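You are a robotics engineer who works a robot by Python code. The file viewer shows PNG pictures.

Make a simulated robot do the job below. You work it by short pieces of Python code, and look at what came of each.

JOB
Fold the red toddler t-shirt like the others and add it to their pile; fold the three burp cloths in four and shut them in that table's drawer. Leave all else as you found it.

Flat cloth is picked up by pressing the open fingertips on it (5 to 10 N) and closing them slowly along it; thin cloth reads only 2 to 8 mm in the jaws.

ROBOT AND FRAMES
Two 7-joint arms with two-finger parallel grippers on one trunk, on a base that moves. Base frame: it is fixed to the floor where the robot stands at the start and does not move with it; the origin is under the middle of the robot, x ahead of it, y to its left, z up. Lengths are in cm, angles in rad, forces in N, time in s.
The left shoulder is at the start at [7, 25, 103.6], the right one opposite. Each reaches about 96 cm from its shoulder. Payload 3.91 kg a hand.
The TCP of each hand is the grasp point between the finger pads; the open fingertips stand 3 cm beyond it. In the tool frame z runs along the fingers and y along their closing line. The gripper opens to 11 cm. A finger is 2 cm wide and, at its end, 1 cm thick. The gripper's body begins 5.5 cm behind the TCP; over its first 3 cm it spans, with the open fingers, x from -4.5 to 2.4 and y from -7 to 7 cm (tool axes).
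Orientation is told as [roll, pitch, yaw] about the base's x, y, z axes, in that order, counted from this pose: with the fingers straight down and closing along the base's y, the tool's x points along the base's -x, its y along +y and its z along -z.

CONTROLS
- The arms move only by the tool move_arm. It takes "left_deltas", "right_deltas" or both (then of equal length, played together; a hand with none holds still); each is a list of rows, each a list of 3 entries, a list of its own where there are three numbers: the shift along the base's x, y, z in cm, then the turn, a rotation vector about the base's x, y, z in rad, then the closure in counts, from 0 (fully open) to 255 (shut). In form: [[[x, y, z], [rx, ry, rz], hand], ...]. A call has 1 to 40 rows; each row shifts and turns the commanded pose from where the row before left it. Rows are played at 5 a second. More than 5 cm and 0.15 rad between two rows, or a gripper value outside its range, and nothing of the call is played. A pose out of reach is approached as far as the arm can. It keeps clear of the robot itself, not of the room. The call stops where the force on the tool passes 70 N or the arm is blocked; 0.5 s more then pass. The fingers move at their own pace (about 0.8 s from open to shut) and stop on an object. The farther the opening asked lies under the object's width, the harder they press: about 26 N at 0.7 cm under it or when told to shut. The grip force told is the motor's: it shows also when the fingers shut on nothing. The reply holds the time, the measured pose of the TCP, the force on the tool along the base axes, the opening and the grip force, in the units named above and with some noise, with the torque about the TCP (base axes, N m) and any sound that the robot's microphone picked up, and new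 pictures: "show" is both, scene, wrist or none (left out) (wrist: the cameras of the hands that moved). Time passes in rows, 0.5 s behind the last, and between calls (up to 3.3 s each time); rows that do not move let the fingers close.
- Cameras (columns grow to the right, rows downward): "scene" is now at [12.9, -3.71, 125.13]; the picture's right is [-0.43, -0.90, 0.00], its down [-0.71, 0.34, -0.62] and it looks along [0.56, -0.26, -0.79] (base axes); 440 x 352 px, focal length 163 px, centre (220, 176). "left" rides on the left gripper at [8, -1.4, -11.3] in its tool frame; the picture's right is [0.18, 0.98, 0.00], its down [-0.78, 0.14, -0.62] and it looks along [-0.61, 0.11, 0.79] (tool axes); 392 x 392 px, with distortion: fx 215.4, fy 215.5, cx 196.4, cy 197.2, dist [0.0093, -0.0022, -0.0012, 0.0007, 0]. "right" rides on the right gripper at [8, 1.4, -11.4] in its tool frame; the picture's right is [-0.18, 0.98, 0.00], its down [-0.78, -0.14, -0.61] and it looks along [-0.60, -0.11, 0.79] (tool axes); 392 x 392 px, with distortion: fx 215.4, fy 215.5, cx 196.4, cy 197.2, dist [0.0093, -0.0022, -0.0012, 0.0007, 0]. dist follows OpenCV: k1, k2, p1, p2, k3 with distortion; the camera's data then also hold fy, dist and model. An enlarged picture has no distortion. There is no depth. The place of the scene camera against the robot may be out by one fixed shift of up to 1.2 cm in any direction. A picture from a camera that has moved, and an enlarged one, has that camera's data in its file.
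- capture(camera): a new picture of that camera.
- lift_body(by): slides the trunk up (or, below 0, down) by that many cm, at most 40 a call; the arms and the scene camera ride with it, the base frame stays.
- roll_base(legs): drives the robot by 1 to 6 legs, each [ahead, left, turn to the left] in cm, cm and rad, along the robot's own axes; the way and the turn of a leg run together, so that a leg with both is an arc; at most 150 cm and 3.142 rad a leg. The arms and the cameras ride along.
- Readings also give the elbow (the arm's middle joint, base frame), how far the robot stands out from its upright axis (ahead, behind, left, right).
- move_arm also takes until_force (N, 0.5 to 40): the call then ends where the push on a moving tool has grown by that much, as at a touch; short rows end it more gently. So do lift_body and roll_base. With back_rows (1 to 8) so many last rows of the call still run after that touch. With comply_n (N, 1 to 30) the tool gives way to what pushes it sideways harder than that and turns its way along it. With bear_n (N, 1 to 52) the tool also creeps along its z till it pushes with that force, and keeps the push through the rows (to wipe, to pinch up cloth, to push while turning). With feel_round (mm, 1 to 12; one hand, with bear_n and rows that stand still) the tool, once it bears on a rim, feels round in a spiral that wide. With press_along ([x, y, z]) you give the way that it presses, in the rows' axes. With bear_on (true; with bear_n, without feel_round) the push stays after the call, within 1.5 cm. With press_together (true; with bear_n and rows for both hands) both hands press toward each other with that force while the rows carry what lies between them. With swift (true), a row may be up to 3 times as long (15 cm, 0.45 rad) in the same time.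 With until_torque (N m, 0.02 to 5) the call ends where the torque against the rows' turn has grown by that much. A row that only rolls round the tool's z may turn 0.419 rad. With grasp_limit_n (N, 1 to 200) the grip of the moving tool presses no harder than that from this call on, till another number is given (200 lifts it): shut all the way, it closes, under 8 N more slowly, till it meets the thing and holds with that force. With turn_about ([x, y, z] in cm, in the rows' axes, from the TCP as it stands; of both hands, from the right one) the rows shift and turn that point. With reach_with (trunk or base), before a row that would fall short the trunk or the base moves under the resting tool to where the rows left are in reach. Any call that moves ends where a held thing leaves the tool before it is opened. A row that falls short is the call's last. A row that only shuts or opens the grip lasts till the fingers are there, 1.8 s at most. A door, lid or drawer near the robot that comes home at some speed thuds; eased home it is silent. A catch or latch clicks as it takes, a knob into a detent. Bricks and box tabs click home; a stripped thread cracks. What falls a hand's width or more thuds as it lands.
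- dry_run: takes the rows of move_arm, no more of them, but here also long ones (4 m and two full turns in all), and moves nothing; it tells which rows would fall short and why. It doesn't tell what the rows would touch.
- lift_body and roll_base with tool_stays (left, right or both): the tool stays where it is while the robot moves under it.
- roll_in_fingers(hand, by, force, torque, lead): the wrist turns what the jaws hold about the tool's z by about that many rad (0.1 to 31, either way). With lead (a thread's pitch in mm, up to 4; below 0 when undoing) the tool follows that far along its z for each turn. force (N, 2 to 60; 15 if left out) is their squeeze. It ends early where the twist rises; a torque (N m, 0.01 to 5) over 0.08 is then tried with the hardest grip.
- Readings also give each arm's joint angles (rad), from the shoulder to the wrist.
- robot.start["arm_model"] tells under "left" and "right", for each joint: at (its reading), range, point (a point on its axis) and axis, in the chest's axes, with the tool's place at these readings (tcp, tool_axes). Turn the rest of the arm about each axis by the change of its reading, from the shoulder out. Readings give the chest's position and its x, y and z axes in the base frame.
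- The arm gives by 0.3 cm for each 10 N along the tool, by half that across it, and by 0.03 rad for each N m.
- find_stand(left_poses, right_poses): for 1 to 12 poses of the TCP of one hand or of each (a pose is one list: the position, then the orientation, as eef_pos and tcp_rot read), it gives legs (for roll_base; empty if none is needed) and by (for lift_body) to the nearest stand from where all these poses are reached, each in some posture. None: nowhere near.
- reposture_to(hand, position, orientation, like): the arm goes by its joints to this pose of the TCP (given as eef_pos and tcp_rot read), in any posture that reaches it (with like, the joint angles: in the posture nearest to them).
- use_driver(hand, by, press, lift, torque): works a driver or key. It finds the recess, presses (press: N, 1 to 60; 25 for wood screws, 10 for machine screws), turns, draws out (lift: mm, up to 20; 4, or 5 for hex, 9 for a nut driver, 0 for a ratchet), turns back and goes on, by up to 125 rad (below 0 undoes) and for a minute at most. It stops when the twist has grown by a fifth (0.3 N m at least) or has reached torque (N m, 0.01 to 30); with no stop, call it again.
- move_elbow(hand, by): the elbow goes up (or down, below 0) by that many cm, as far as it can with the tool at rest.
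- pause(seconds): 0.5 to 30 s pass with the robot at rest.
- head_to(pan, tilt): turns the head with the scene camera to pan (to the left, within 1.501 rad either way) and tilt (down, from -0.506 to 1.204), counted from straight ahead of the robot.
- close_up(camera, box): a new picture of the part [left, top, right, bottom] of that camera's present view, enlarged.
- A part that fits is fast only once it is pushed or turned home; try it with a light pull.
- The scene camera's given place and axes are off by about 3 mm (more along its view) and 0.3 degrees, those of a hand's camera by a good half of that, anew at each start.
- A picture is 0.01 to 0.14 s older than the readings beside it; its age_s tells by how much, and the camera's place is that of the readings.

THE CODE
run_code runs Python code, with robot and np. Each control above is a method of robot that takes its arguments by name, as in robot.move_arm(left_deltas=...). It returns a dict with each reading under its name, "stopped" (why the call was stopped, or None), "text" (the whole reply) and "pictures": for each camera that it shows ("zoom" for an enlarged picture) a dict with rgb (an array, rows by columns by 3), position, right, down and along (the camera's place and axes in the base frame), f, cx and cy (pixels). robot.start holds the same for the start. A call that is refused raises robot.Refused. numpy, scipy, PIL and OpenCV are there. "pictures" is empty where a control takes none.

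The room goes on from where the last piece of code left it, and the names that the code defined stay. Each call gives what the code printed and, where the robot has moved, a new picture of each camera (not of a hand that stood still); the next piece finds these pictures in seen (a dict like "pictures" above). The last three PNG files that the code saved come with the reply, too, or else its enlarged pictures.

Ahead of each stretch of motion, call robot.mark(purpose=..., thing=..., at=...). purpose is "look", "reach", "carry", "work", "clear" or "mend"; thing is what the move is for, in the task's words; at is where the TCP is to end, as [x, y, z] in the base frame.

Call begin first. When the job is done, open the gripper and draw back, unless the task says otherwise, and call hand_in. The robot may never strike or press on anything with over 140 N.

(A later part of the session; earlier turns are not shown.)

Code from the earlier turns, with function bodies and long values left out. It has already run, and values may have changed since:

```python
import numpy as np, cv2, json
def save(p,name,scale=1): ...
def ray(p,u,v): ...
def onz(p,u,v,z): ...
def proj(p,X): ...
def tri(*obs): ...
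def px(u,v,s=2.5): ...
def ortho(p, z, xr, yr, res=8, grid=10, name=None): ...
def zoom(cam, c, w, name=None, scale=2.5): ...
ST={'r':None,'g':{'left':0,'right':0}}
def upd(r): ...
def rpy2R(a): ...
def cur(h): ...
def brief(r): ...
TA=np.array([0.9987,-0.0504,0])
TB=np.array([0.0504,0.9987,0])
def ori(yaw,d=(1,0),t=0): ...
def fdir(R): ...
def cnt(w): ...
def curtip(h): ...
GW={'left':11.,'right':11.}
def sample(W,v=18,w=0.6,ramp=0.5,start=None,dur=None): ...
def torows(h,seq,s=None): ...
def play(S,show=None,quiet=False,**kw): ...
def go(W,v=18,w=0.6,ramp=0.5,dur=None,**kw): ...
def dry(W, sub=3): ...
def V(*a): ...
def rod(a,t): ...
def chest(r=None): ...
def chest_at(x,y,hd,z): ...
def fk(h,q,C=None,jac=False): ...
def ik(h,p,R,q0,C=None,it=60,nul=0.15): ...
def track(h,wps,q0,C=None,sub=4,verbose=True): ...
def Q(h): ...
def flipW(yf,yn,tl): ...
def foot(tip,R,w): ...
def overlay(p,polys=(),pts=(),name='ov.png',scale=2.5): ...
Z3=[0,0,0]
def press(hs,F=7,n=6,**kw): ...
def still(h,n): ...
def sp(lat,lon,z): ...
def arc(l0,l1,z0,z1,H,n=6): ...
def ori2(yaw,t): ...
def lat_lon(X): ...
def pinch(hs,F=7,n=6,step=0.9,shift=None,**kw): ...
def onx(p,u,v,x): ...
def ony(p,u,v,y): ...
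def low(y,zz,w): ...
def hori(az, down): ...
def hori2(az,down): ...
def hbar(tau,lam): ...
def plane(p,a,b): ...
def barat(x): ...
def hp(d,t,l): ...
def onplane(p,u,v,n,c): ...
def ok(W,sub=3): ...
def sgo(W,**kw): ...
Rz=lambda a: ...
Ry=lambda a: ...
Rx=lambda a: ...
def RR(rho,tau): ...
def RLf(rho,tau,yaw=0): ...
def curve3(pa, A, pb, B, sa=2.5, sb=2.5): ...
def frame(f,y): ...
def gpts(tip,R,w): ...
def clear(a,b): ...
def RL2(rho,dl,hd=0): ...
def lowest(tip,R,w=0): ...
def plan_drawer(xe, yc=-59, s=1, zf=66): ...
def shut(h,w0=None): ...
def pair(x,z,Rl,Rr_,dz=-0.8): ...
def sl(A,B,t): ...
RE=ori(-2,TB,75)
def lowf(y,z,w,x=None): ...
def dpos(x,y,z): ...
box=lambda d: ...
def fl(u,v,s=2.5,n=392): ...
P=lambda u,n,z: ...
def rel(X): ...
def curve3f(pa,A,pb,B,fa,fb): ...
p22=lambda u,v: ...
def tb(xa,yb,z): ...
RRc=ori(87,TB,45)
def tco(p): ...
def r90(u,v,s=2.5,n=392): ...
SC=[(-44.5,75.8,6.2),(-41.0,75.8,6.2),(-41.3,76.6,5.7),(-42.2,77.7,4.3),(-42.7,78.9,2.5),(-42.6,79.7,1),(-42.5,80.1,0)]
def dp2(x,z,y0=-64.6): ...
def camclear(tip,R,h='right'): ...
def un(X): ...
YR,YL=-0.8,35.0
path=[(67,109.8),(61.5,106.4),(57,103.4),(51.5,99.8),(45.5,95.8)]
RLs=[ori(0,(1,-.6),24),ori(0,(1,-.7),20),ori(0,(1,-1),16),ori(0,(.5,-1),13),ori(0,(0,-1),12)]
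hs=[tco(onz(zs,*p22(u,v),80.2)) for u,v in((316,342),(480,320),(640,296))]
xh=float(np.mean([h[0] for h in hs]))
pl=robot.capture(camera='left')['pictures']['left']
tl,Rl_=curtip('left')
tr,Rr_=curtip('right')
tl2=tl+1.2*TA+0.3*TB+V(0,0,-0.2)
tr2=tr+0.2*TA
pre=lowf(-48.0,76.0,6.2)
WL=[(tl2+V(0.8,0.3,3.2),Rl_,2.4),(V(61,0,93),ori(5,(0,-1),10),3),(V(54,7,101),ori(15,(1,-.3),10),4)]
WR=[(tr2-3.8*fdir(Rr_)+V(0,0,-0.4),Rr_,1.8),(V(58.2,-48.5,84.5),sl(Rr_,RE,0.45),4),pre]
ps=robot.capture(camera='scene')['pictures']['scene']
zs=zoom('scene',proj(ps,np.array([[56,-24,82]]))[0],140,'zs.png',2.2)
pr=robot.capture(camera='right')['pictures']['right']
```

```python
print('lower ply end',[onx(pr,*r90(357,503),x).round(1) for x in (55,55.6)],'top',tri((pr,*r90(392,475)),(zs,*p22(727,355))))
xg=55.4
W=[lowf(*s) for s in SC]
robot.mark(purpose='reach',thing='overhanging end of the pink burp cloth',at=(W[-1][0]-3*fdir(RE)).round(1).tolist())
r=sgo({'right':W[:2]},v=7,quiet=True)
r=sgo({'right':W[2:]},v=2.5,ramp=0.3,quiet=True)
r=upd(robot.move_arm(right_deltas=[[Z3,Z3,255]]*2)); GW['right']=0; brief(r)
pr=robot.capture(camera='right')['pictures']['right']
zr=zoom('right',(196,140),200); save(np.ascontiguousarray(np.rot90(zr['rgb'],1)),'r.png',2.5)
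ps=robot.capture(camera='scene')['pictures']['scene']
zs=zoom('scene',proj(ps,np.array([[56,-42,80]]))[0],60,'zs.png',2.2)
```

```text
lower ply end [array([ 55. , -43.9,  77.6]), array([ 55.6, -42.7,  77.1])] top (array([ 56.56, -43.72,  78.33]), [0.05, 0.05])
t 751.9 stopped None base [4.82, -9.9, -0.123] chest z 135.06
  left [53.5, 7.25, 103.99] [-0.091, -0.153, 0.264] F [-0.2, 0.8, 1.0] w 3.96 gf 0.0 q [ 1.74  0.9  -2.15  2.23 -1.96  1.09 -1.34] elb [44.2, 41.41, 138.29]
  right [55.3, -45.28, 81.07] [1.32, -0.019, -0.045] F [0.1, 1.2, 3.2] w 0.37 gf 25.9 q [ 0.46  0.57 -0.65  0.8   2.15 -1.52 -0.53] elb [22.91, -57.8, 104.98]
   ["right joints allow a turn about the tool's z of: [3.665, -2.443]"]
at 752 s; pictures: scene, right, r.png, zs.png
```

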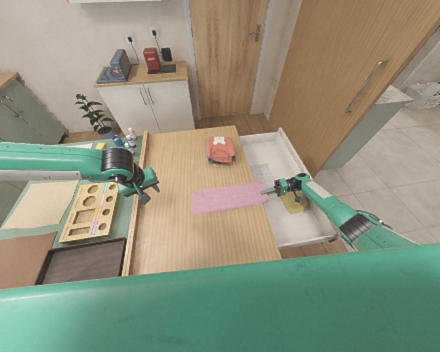

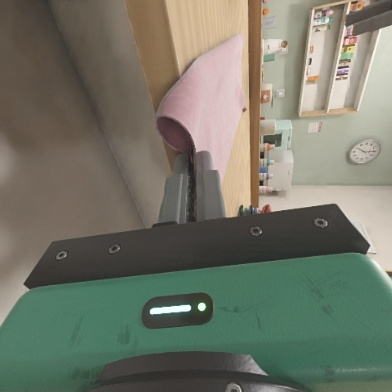

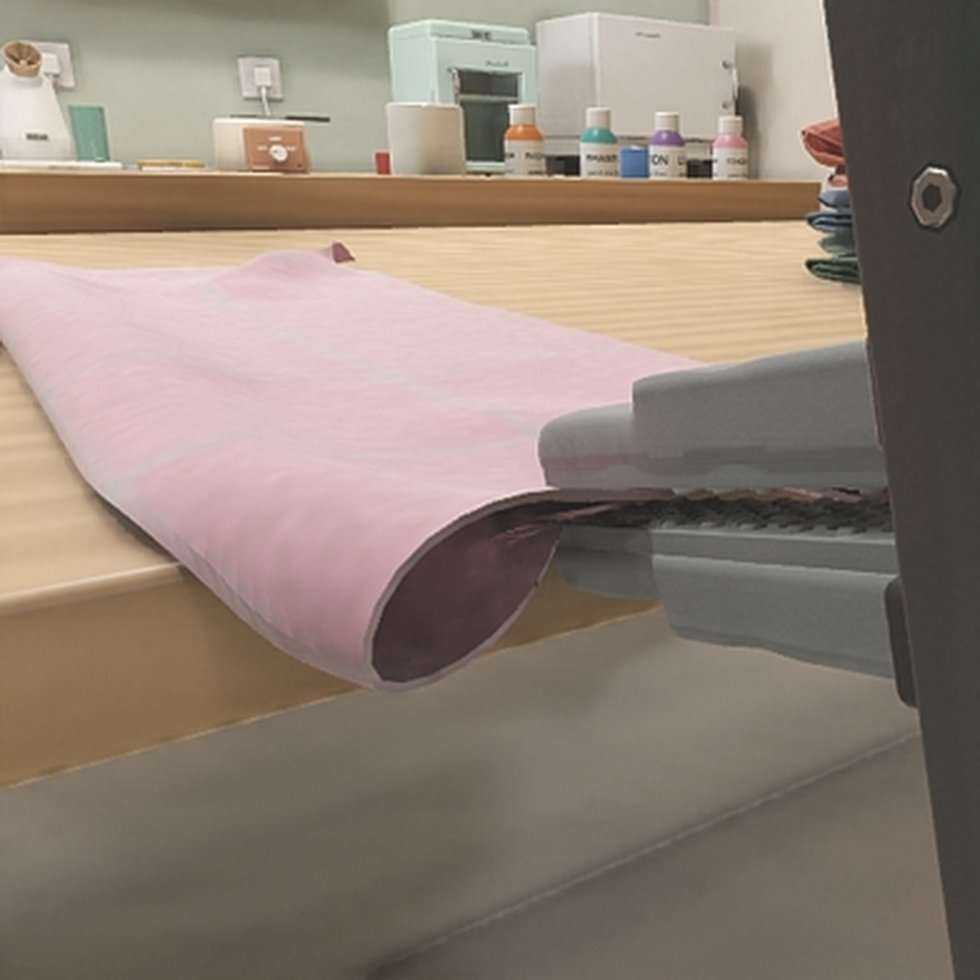

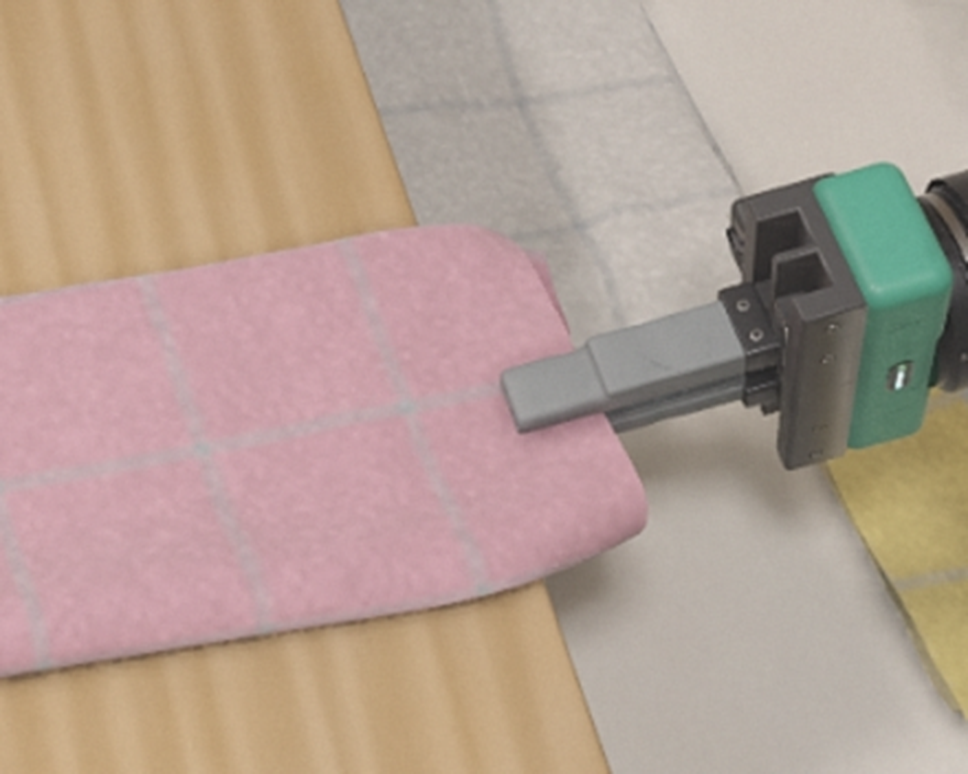

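```python
W=[(V(55.4,-44,88),ori(-2,TB,58),0),(V(55.4,-44.5,101),ori(0,TB,36),0),(V(54.5,-46,112.5),ori(12,TB,20),0),(V(51,-51,117.5),ori(35,(.5,1),12),0),(V(44,-53.5,114.5),ori(62,(1,.4),8),0),(V(36.8,-50.6,106.5),ori(87,(1,0),6),0)]
q,w_=track('right',[curtip('right')]+W+[(V(46,-51,100.8),ori(87,(1,0),10)),(V(63,-52,86),ori(87,(1,0),18)),(V(45.8,-51,70.2),ori(87,(1,0),45))],ST['r']['right_joint angles'])
robot.mark(purpose='carry',thing='pink burp cloth (strip) to the drawer',at=(W[-1][0]-3*fdir(W[-1][1])).round(1).tolist())
r=sgo({'right':W},v=14,w=0.55,ramp=0.7)
robot.pause(seconds=0.8)
ps=robot.capture(camera='scene')['pictures']['scene']
zs=zoom('scene',proj(ps,np.array([[38,-52,86]]))[0],120,'zs.png',2.2)
pr=robot.capture(camera='right')['pictures']['right']; save(pr,'r.png',2.5)
```

```text
right [ 55.44 -42.38  80.33] q [ 0.44  0.52 -0.51  0.77  2.03 -1.58 -0.52] err 0.0 0.00 elbow [ 23. -56. 104.]
right [ 55.4 -44.   88. ] q [ 0.38  0.74 -0.52  1.29  1.87 -1.39 -0.12] err 0.0 0.00 elbow [ 18. -63. 108.]
right [ 55.4 -44.5 101. ] q [ 0.62  0.98 -0.7   1.71  1.68 -1.39  0.34] err 0.0 0.00 elbow [ 20. -69. 117.]
right [ 54.5 -46.  112.5] q [ 1.08  1.1  -1.    1.88  1.68 -1.54  0.39] err 0.0 0.00 elbow [ 23. -72. 127.]
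right [ 51.  -51.  117.5] q [ 1.37  1.27 -1.23  2.01  1.68 -1.55 -0.  ] err 0.0 0.00 elbow [ 18. -74. 133.]
right [ 44.  -53.5 114.5] q [ 1.39  1.46 -1.35  2.23  1.55 -1.48 -0.44] err 0.0 0.00 elbow [ 10. -75. 135.]
right [ 36.8 -50.6 106.5] q [ 1.19  1.53 -1.43  2.43  1.3  -1.35 -0.71] err 0.0 0.00 elbow [  7. -75. 134.]
right [ 46.  -51.  100.8] q [ 1.09  1.33 -1.42  2.19  1.16 -1.25 -0.73] err 0.0 0.00 elbow [ 15. -75. 130.]
right [ 63. -52.  86.] q [ 0.93  0.93 -1.41  1.56  0.99 -0.96 -0.88] err 0.0 0.00 elbow [ 26. -68. 120.]
right [ 45.8 -51.   70.2] q [ 0.07  0.95 -1.04  1.62 -0.51 -0.49  0.1 ] err 0.0 0.00 elbow [  8. -67. 111.]
t 757.9 stopped None base [4.82, -9.91, -0.123] chest z 135.12
  left [53.51, 7.19, 104.02] [-0.091, -0.153, 0.264] F [-0.4, 1.2, 0.7] w 3.96 gf 0.0 q [ 1.74  0.9  -2.15  2.23 -1.97  1.09 -1.34] elb [44.2, 41.31, 138.3]
  right [36.36, -50.78, 109.24] [-0.113, -0.007, 1.52] F [-0.4, 0.1, -0.4] w 0.32 gf 26.0 q [ 0.64  1.54 -0.89  2.45  1.28 -1.35 -0.71] elb [6.69, -75.29, 133.71]
   ["right joints allow a turn about the tool's z of: [3.665, -2.269]"]
at 760 s; pictures: scene, right, zs.png, r.png
```

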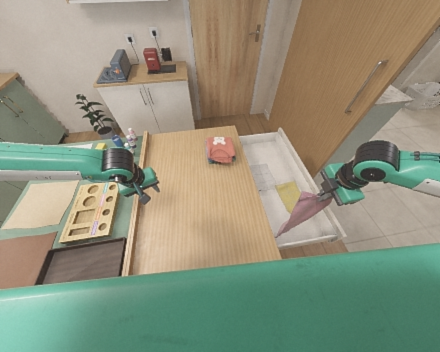

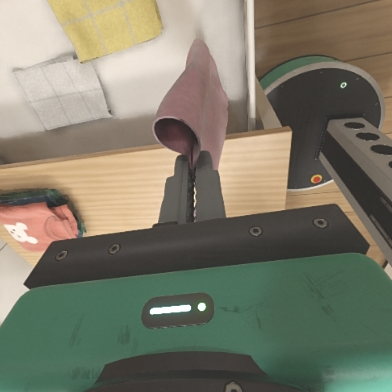

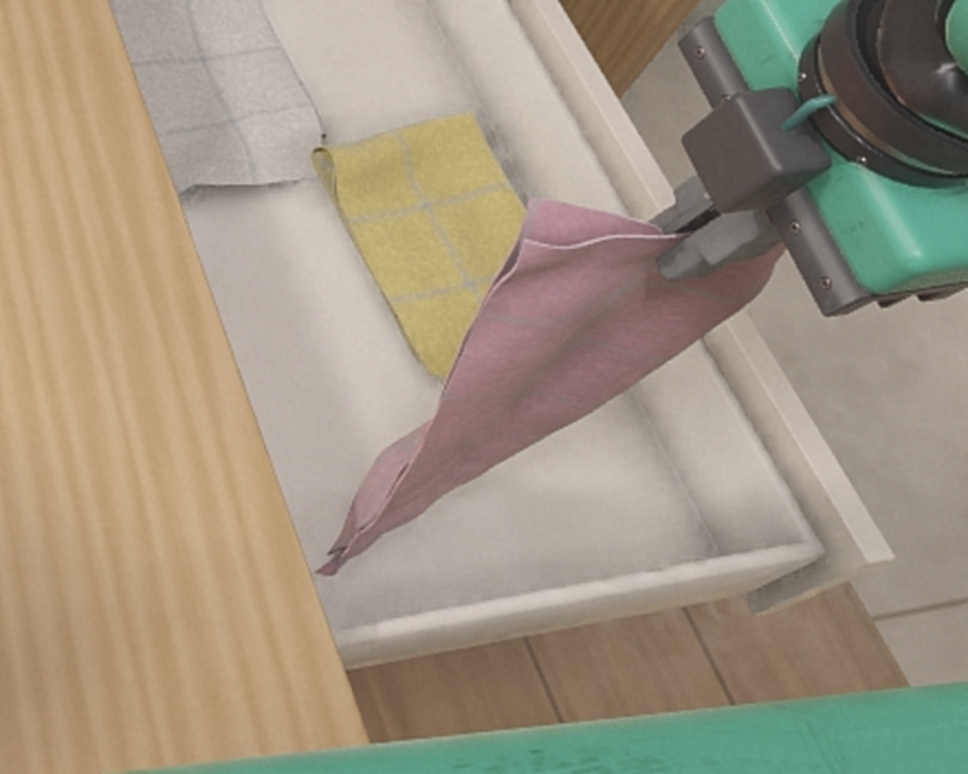

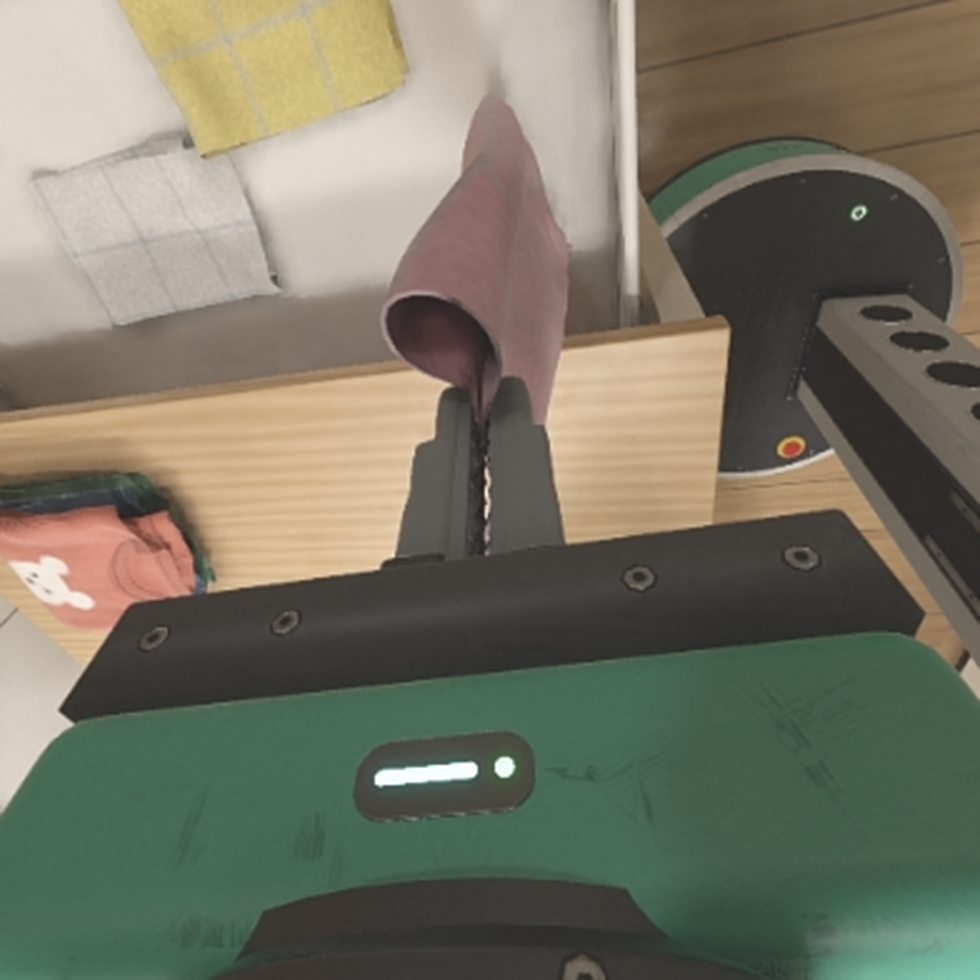

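```python
z1=zoom('scene',proj(ps,np.array([[36,-50,71]]))[0],40,'z1.png',2.2)
z2=zoom('right',px(505,160),100,'z2.png',2.5)
for zz in (67.5,68.5): print(zz,'open',onz(zs,*p22(316,572),zz).round(1),onz(zs,*p22(328,552),zz).round(1),'joined',onz(pr,*px(492,95),zz).round(1),'r open',onz(pr,*px(571,245),zz).round(1))
print(tri((zs,*p22(316,572)),(pr,*px(571,245))))
```

```text
67.5 open [ 34.4 -45.5  67.5] [ 35.4 -46.8  67.5] joined [ 39.7 -57.   67.5] r open [ 35.2 -44.7  67.5]
68.5 open [ 34.2 -45.1  68.5] [ 35.2 -46.4  68.5] joined [ 39.6 -57.   68.5] r open [ 35.1 -45.   68.5]
(array([ 34.67, -45.09,  68.38]), [0.47, 0.47])
at 761 s; pictures: z1.png, z2.png
```

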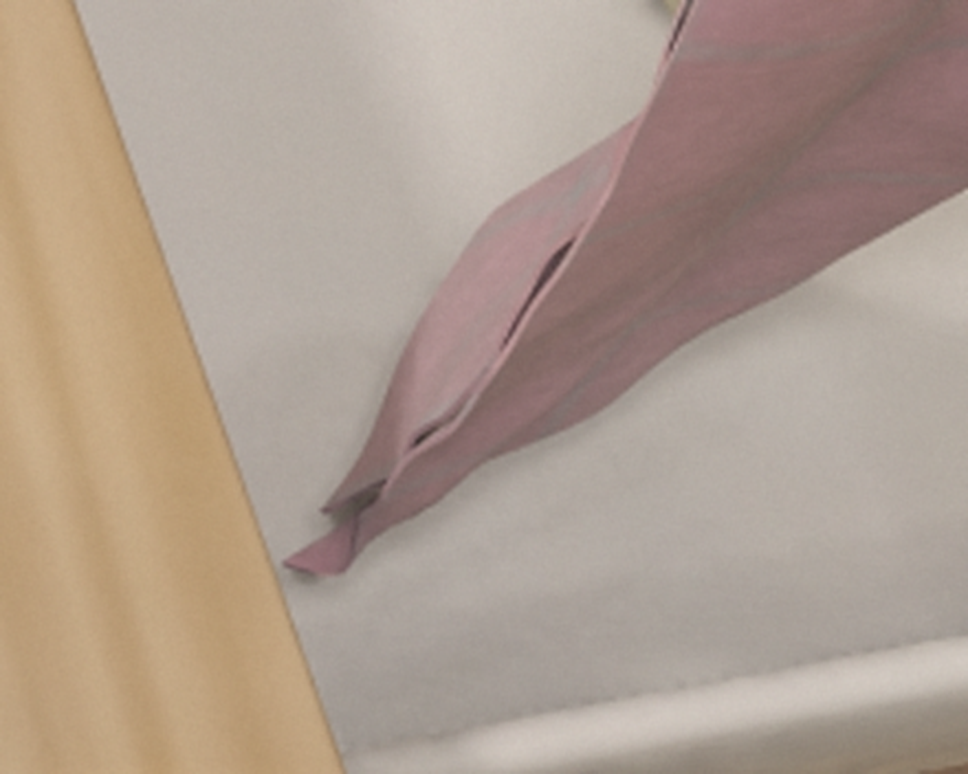

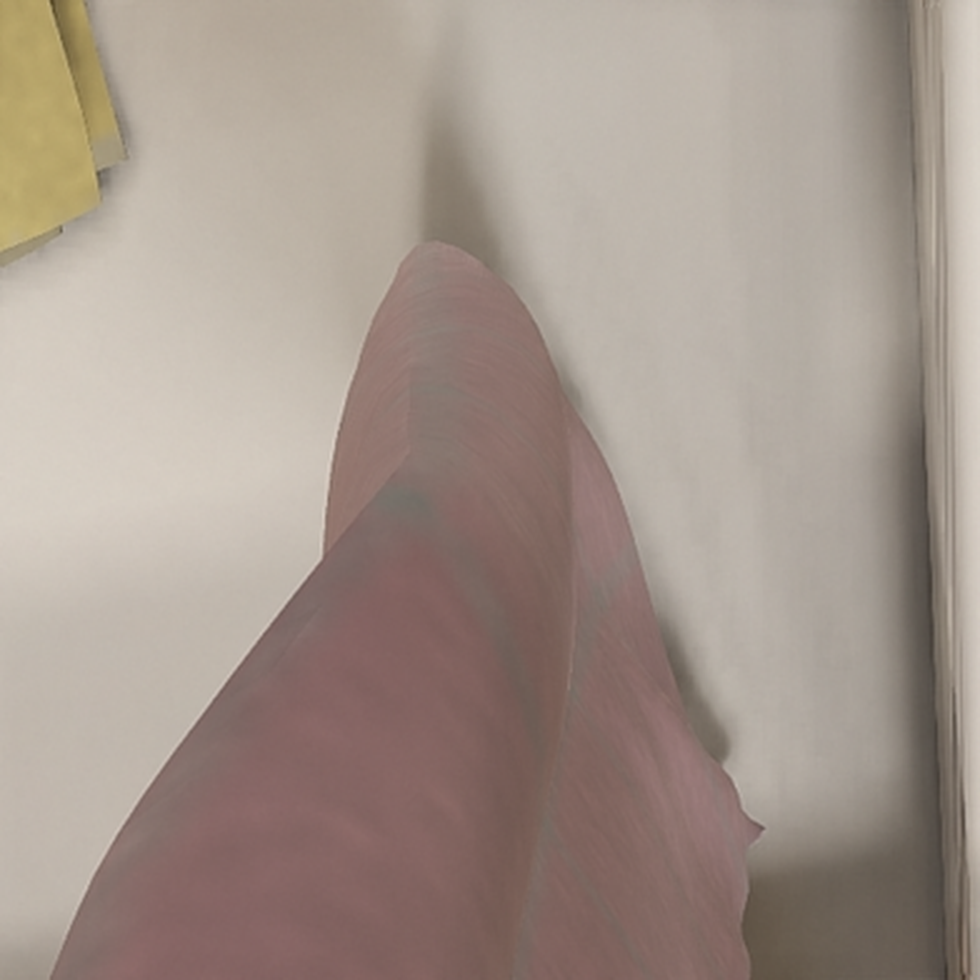

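```python
dq=lambda x,z:V(x,-50.5-0.0504*(x-40),z)
W=[(dq(40.5,105.0),ori(77,(1,0),8),0),(dq(45,101.6),ori(77,(1,0),10),0),(dq(50.5,96),ori(81,(1,0),13),0),(dq(57,90.3),ori(86,(1,0),16),0)]
robot.mark(purpose='work',thing='fold the pink burp cloth in four in the drawer',at=[61,-51.6,89])
r=sgo({'right':W},v=9,ramp=0.6)
ps=robot.capture(camera='scene')['pictures']['scene']
zs=zoom('scene',proj(ps,np.array([[50,-52,75]]))[0],80,'zs.png',2.2)
pr=robot.capture(camera='right')['pictures']['right']; save(pr,'r.png',2.5)
```

```text
t 764.7 stopped None base [4.82, -9.91, -0.123] chest z 135.04
  left [53.52, 7.21, 104.02] [-0.091, -0.153, 0.264] F [-0.3, 1.0, 0.9] w 3.96 gf 0.1 q [ 1.74  0.9  -2.15  2.23 -1.96  1.09 -1.34] elb [44.19, 41.41, 138.31]
  right [56.23, -51.27, 93.18] [-0.283, -0.021, 1.503] F [0.3, -0.1, -0.2] w 0.32 gf 25.9 q [ 0.66  1.02 -1.03  1.82  0.91 -1.19 -0.86] elb [19.29, -70.1, 118.09]
   ["right joints allow a turn about the tool's z of: [5.061, -2.269]"]
at 765 s; pictures: scene, right, zs.png, r.png
```

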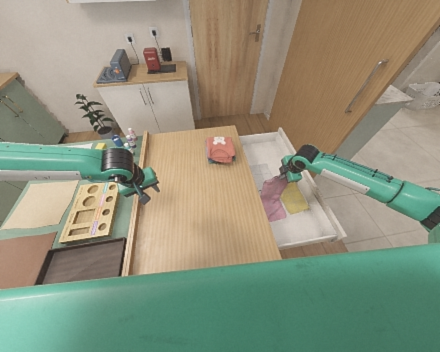

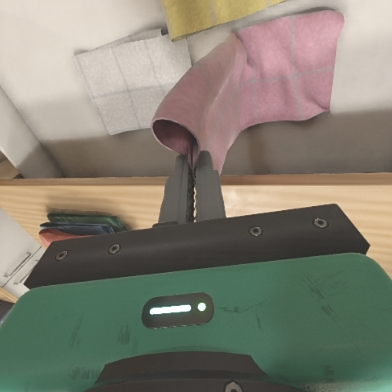

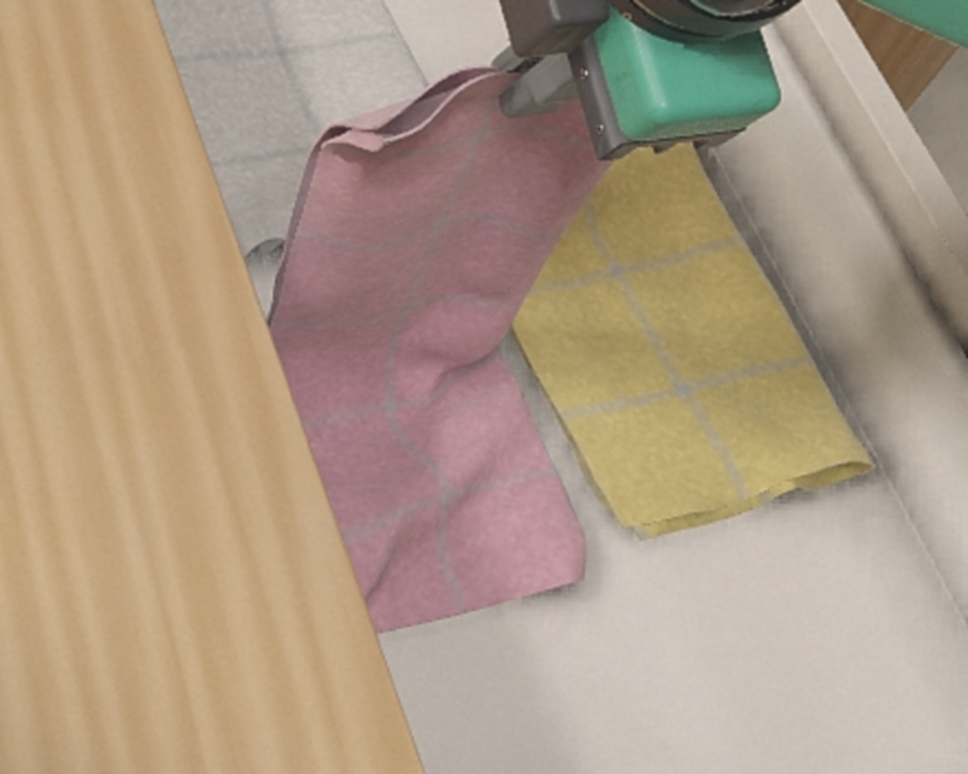

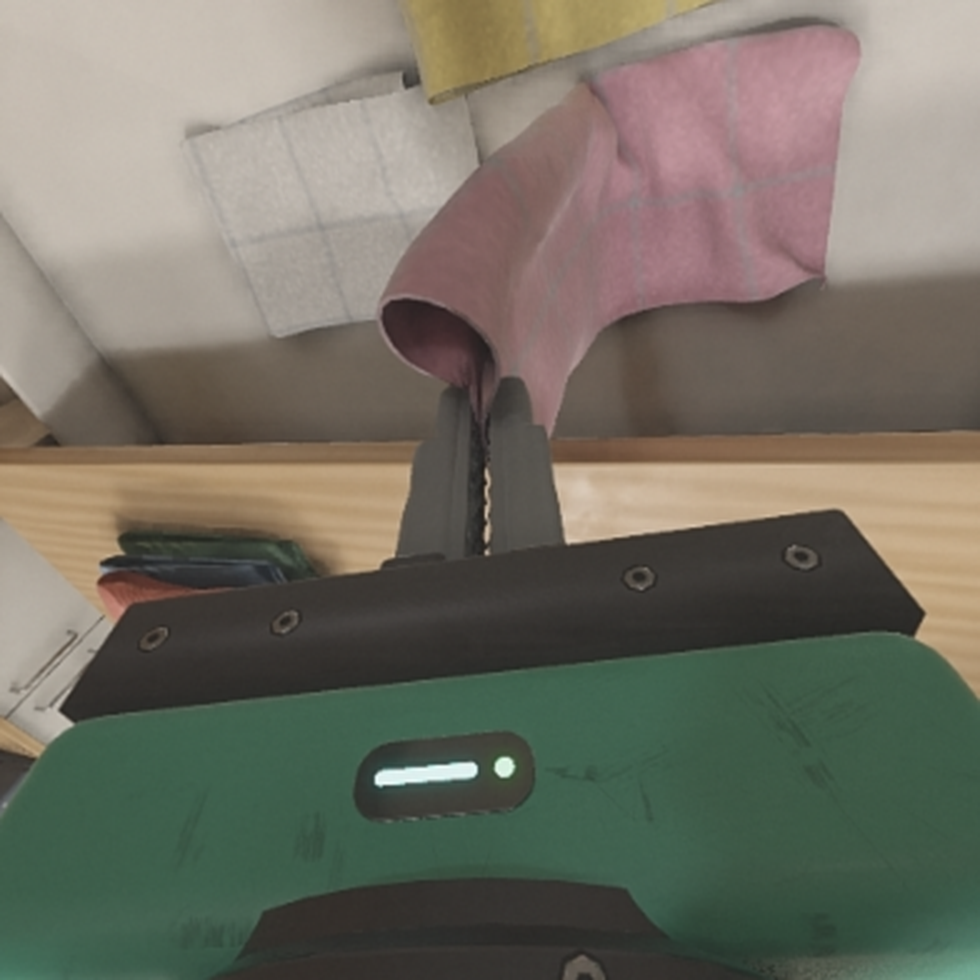

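```python
z2=zoom('right',px(760,170),135,'z2.png',2.5)
z1=zoom('scene',proj(ps,np.array([[46,-54,67]]))[0],36,'z1.png',2.2)
for n,(u,v) in dict(openC=(826,279),hemMid=(836,166),joinedC=(858,55),line1=(738,190),line2=(636,203),l1j=(735,38),l1o=(752,300)).items(): print(n,onz(pr,*px(u,v),67.0).round(1),onz(pr,*px(u,v),68.5).round(1))
print(tri((pr,*px(738,190)),(zs,*p22(446,497))),tri((pr,*px(836,166)),(zs,*p22(462,610))),tri((pr,*px(636,203)),(zs,*p22(391,407))))
```

```text
openC [ 44.3 -44.7  67. ] [ 44.5 -45.3  68.5]
hemMid [ 44.4 -50.7  67. ] [ 44.7 -51.   68.5]
joinedC [ 44.1 -55.2  67. ] [ 44.4 -55.4  68.5]
line1 [ 49.1 -50.5  67. ] [ 49.2 -50.8  68.5]
line2 [ 54.7 -50.9  67. ] [ 54.5 -51.3  68.5]
l1j [ 49.4 -57.3  67. ] [ 49.5 -57.3  68.5]
l1o [ 48.2 -44.   67. ] [ 48.3 -44.7  68.5]
(array([ 48.74, -50.98,  67.97]), [0.51, 0.51]) (array([ 43.91, -50.52,  65.55]), [0.33, 0.33]) (array([ 54.29, -51.01,  66.47]), [0.45, 0.45])
at 765 s; pictures: z2.png, z1.png
```

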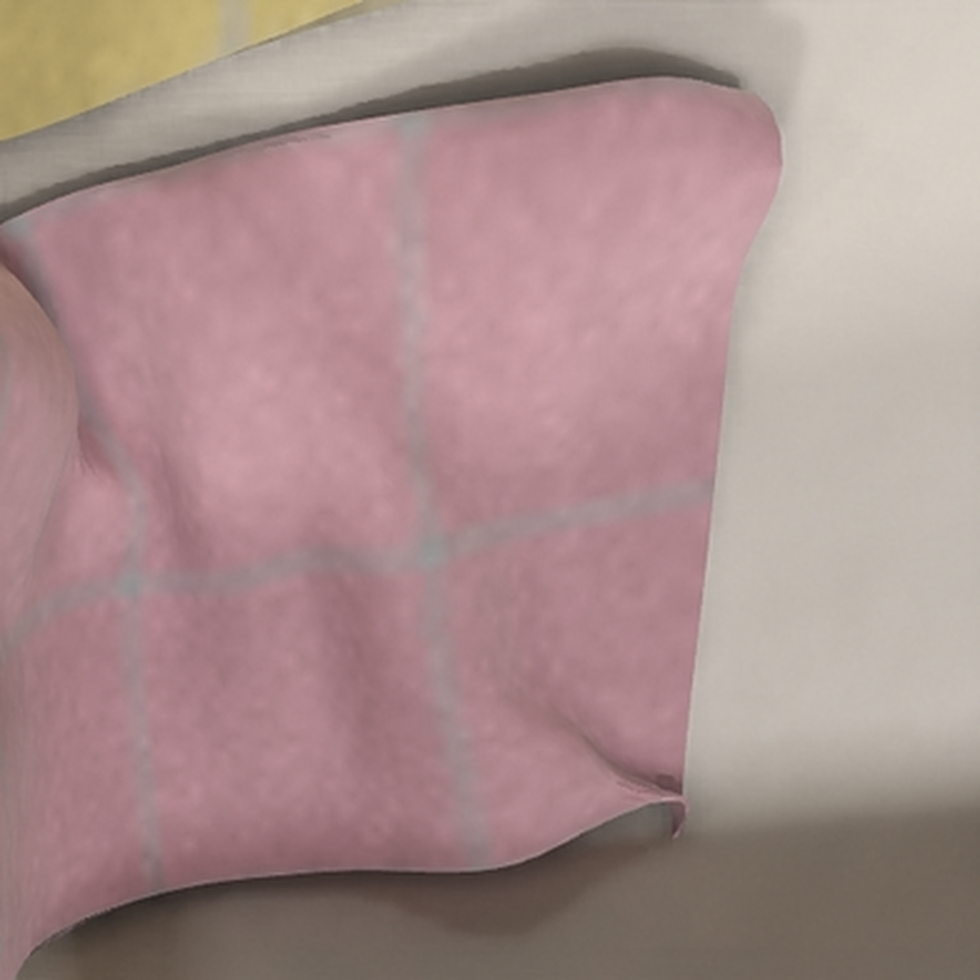

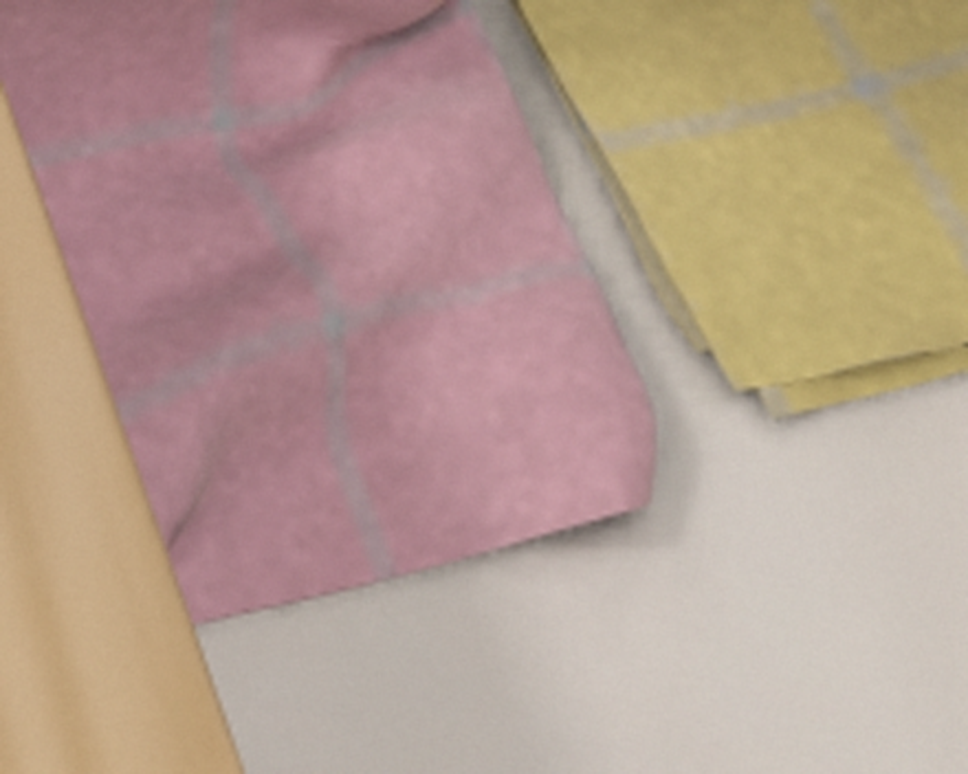

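```python
W=[(dq(51.5,98),ori(84,(1,0),9),0),(dq(45,106),ori(80,(1,0),2),0),(dq(39,108.3),ori(77,(1,0),-4),0),(dq(35.2,107),ori(75,(1,0),-7),0)]
robot.mark(purpose='mend',thing='pink burp cloth (lift its tucked hem free)',at=(W[-1][0]-3*fdir(W[-1][1])).round(1).tolist())
r=sgo({'right':W},v=11,ramp=0.8)
robot.pause(seconds=0.6)
ps=robot.capture(camera='scene')['pictures']['scene']
zs=zoom('scene',proj(ps,np.array([[37,-52,76]]))[0],60,'zs.png',2.2)
pr=robot.capture(camera='right')['pictures']['right']; save(pr,'r.png',2.5)
```

```text
t 769.5 stopped None base [4.82, -9.91, -0.123] chest z 135.05
  left [53.52, 7.19, 104.01] [-0.091, -0.153, 0.264] F [-0.5, 0.9, 0.9] w 3.96 gf 0.0 q [ 1.74  0.9  -2.15  2.23 -1.96  1.09 -1.34] elb [44.19, 41.41, 138.31]
  right [35.6, -50.27, 110.05] [0.122, 0.031, 1.311] F [-0.6, 0.3, -0.2] w 0.32 gf 25.9 q [ 0.73  1.42 -0.89  2.37  1.47 -1.64 -0.52] elb [10.21, -75.08, 130.2]
   ["right joints allow a turn about the tool's z of: [3.491, -2.443]"]
at 770 s; pictures: scene, right, zs.png, r.png
```

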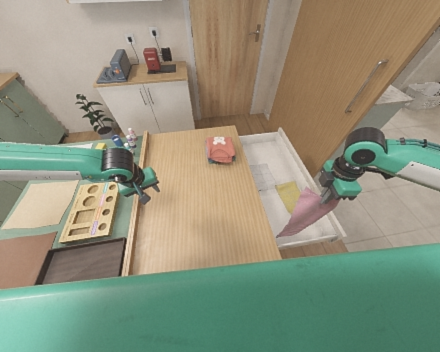

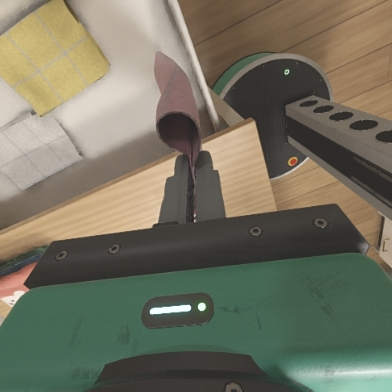

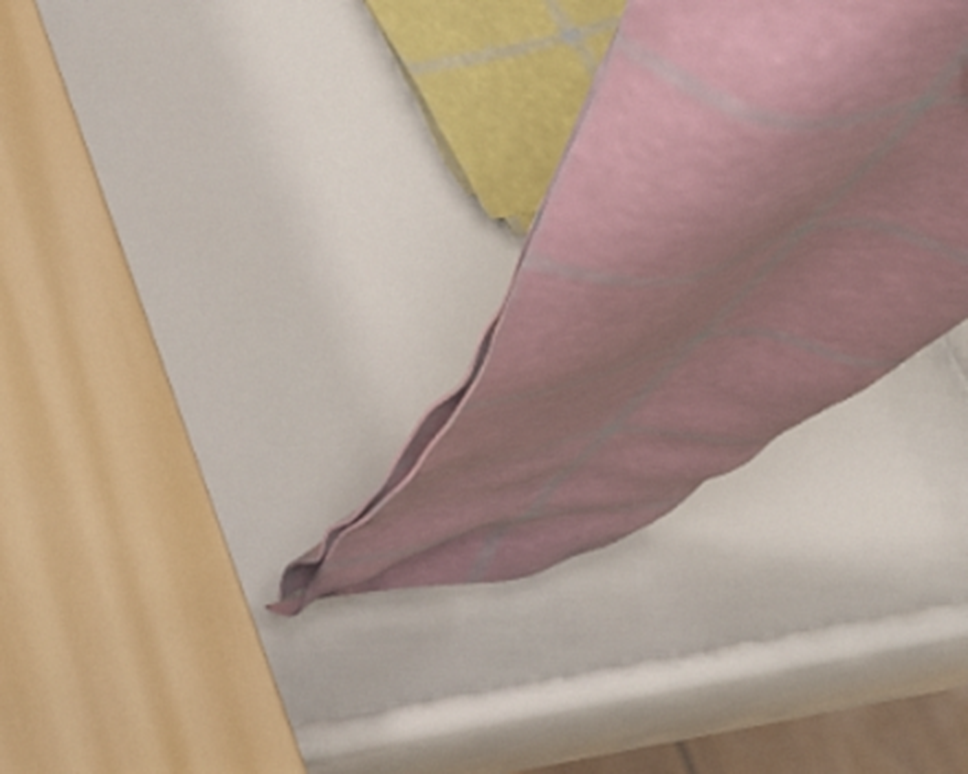

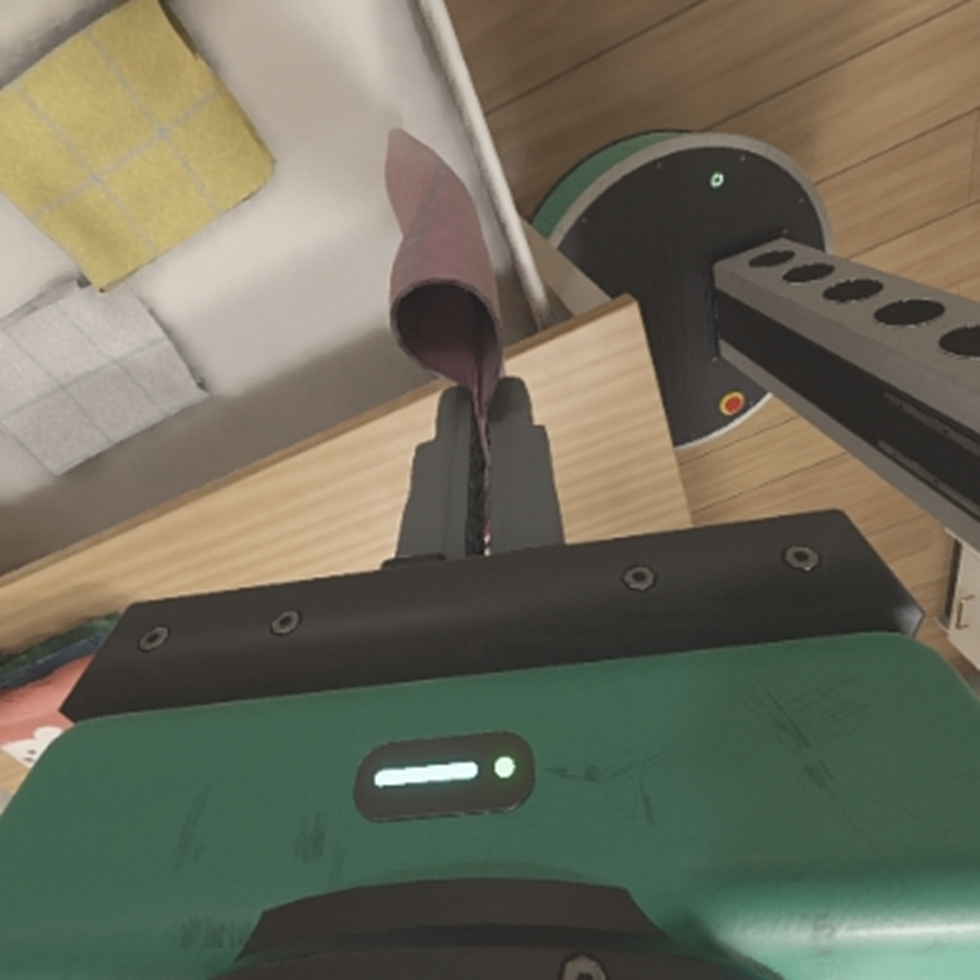

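```python
W=[(dq(37.5,105.0),ori(75,(1,0),-7),0),(dq(41,103.6),ori(76,(1,0),-6),0),(dq(45,102.9),ori(78,(1,0),-4),0),(dq(49.5,102.6),ori(81,(1,0),-2),0)]
robot.mark(purpose='work',thing='fold the pink burp cloth in four in the drawer',at=[61,-51.6,89])
r=sgo({'right':W},v=7,ramp=0.6)
ps=robot.capture(camera='scene')['pictures']['scene']
zs=zoom('scene',proj(ps,np.array([[45,-52,72]]))[0],50,'zs.png',2.2)
pr=robot.capture(camera='right')['pictures']['right']
zr=zoom('right',proj(pr,np.array([[45,-52,67]]))[0],130,'zr.png',2.5)
```

```text
t 773.7 stopped None base [4.82, -9.91, -0.123] chest z 135.07
  left [53.51, 7.21, 104.02] [-0.091, -0.153, 0.264] F [-0.4, 0.9, 0.8] w 3.96 gf 0.1 q [ 1.74  0.9  -2.15  2.23 -1.97  1.09 -1.34] elb [44.19, 41.41, 138.31]
  right [49.59, -50.97, 105.54] [0.031, 0.005, 1.41] F [-0.7, 0.3, -0.3] w 0.32 gf 25.8 q [ 0.84  1.12 -0.96  2.    1.28 -1.65 -0.75] elb [19.5, -72.11, 123.21]
   ["right joints allow a turn about the tool's z of: [3.84, -2.269]"]
at 775 s; pictures: scene, right, zs.png, zr.png
```

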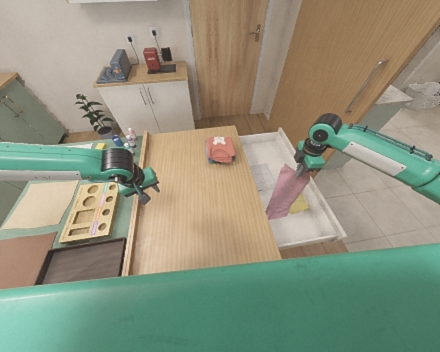

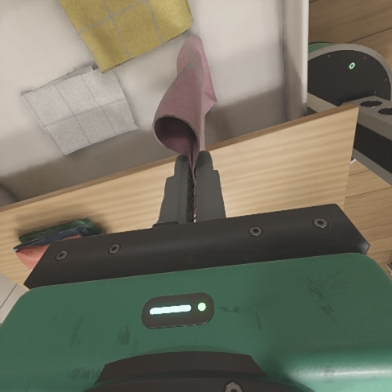

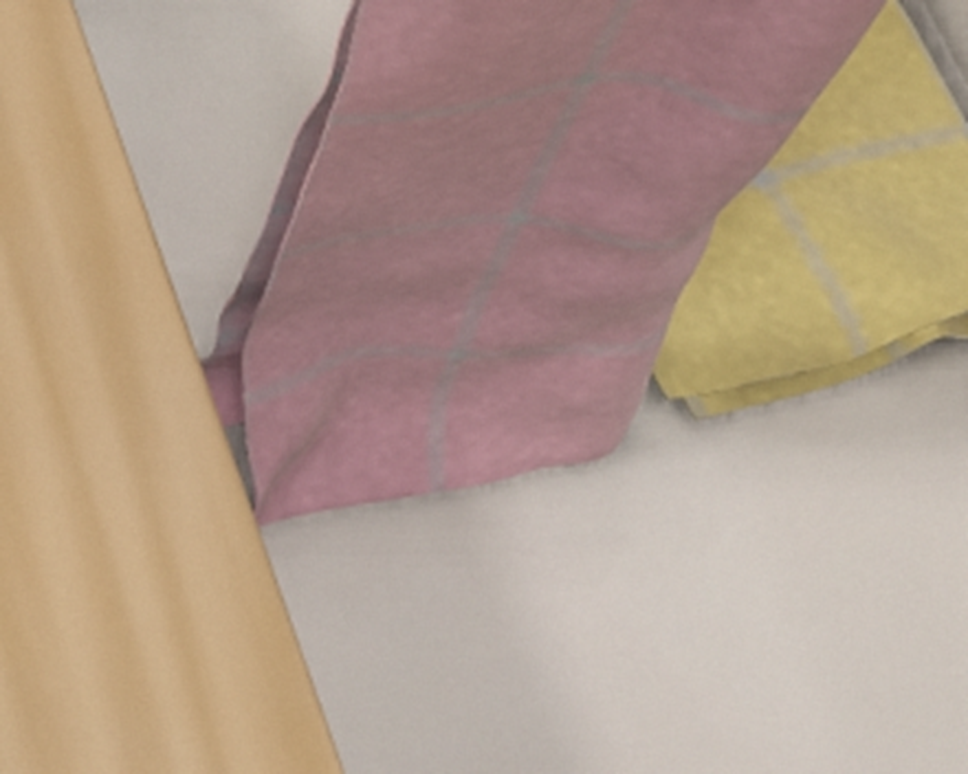

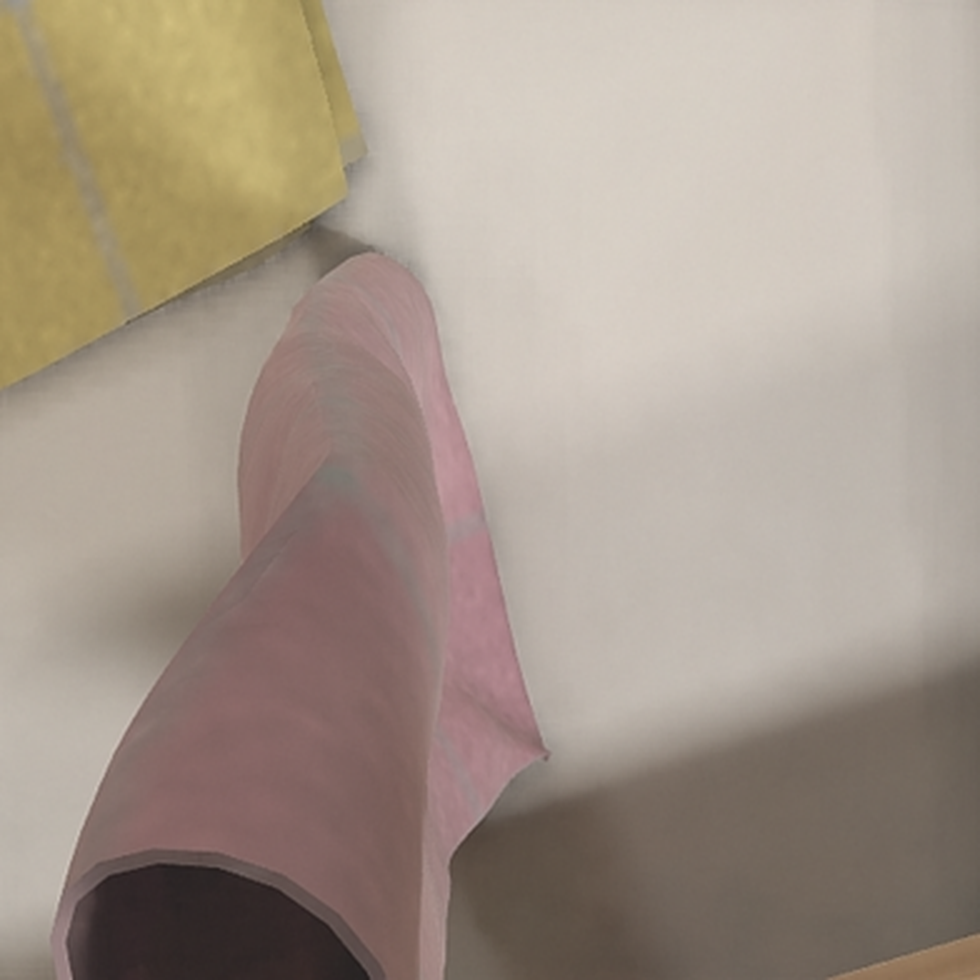

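```python
for n,(u,v) in dict(open=(547,755),mid=(485,520),joined=(425,300),jtip=(370,255)).items(): print(n,onz(zr,*px(u,v),66.8).round(1))
for n,(u,v) in dict(a=(205,362),b=(240,425),c=(222,325),near=(260,522),mid=(437,490),j=(615,452)).items(): print(n,onz(zs,*p22(u,v),66.8).round(1),onz(zs,*p22(u,v),69).round(1))
z1=zoom('scene',proj(zs if False else ps,np.array([onz(zs,*p22(240,390),67)]))[0],20,None)
im=z1['rgb'].astype(float); im=np.clip((im-40)/(210-40),0,1)*255; save(im.astype(np.uint8),'z1.png',2.2)
z2=zoom('right',proj(pr,np.array([[49,-47,67]]))[0],66,'z2.png',2.5)
```

```text
open [ 45.5 -45.2  66.8]
mid [ 45.4 -51.4  66.8]
joined [ 45.4 -56.5  66.8]
jtip [ 46.4 -57.8  66.8]
a [ 49.5 -46.3  66.8] [ 48.7 -45.5  69. ]
b [ 47.4 -46.6  66.8] [ 46.7 -45.8  69. ]
c [ 50.5 -47.3  66.8] [ 49.7 -46.4  69. ]
near [ 44.5 -46.   66.8] [ 43.8 -45.2  69. ]
mid [ 44.3 -51.5  66.8] [ 43.6 -50.5  69. ]
j [ 44.2 -57.1  66.8] [ 43.6 -56.   69. ]
at 775 s; pictures: z1.png, z2.png
```

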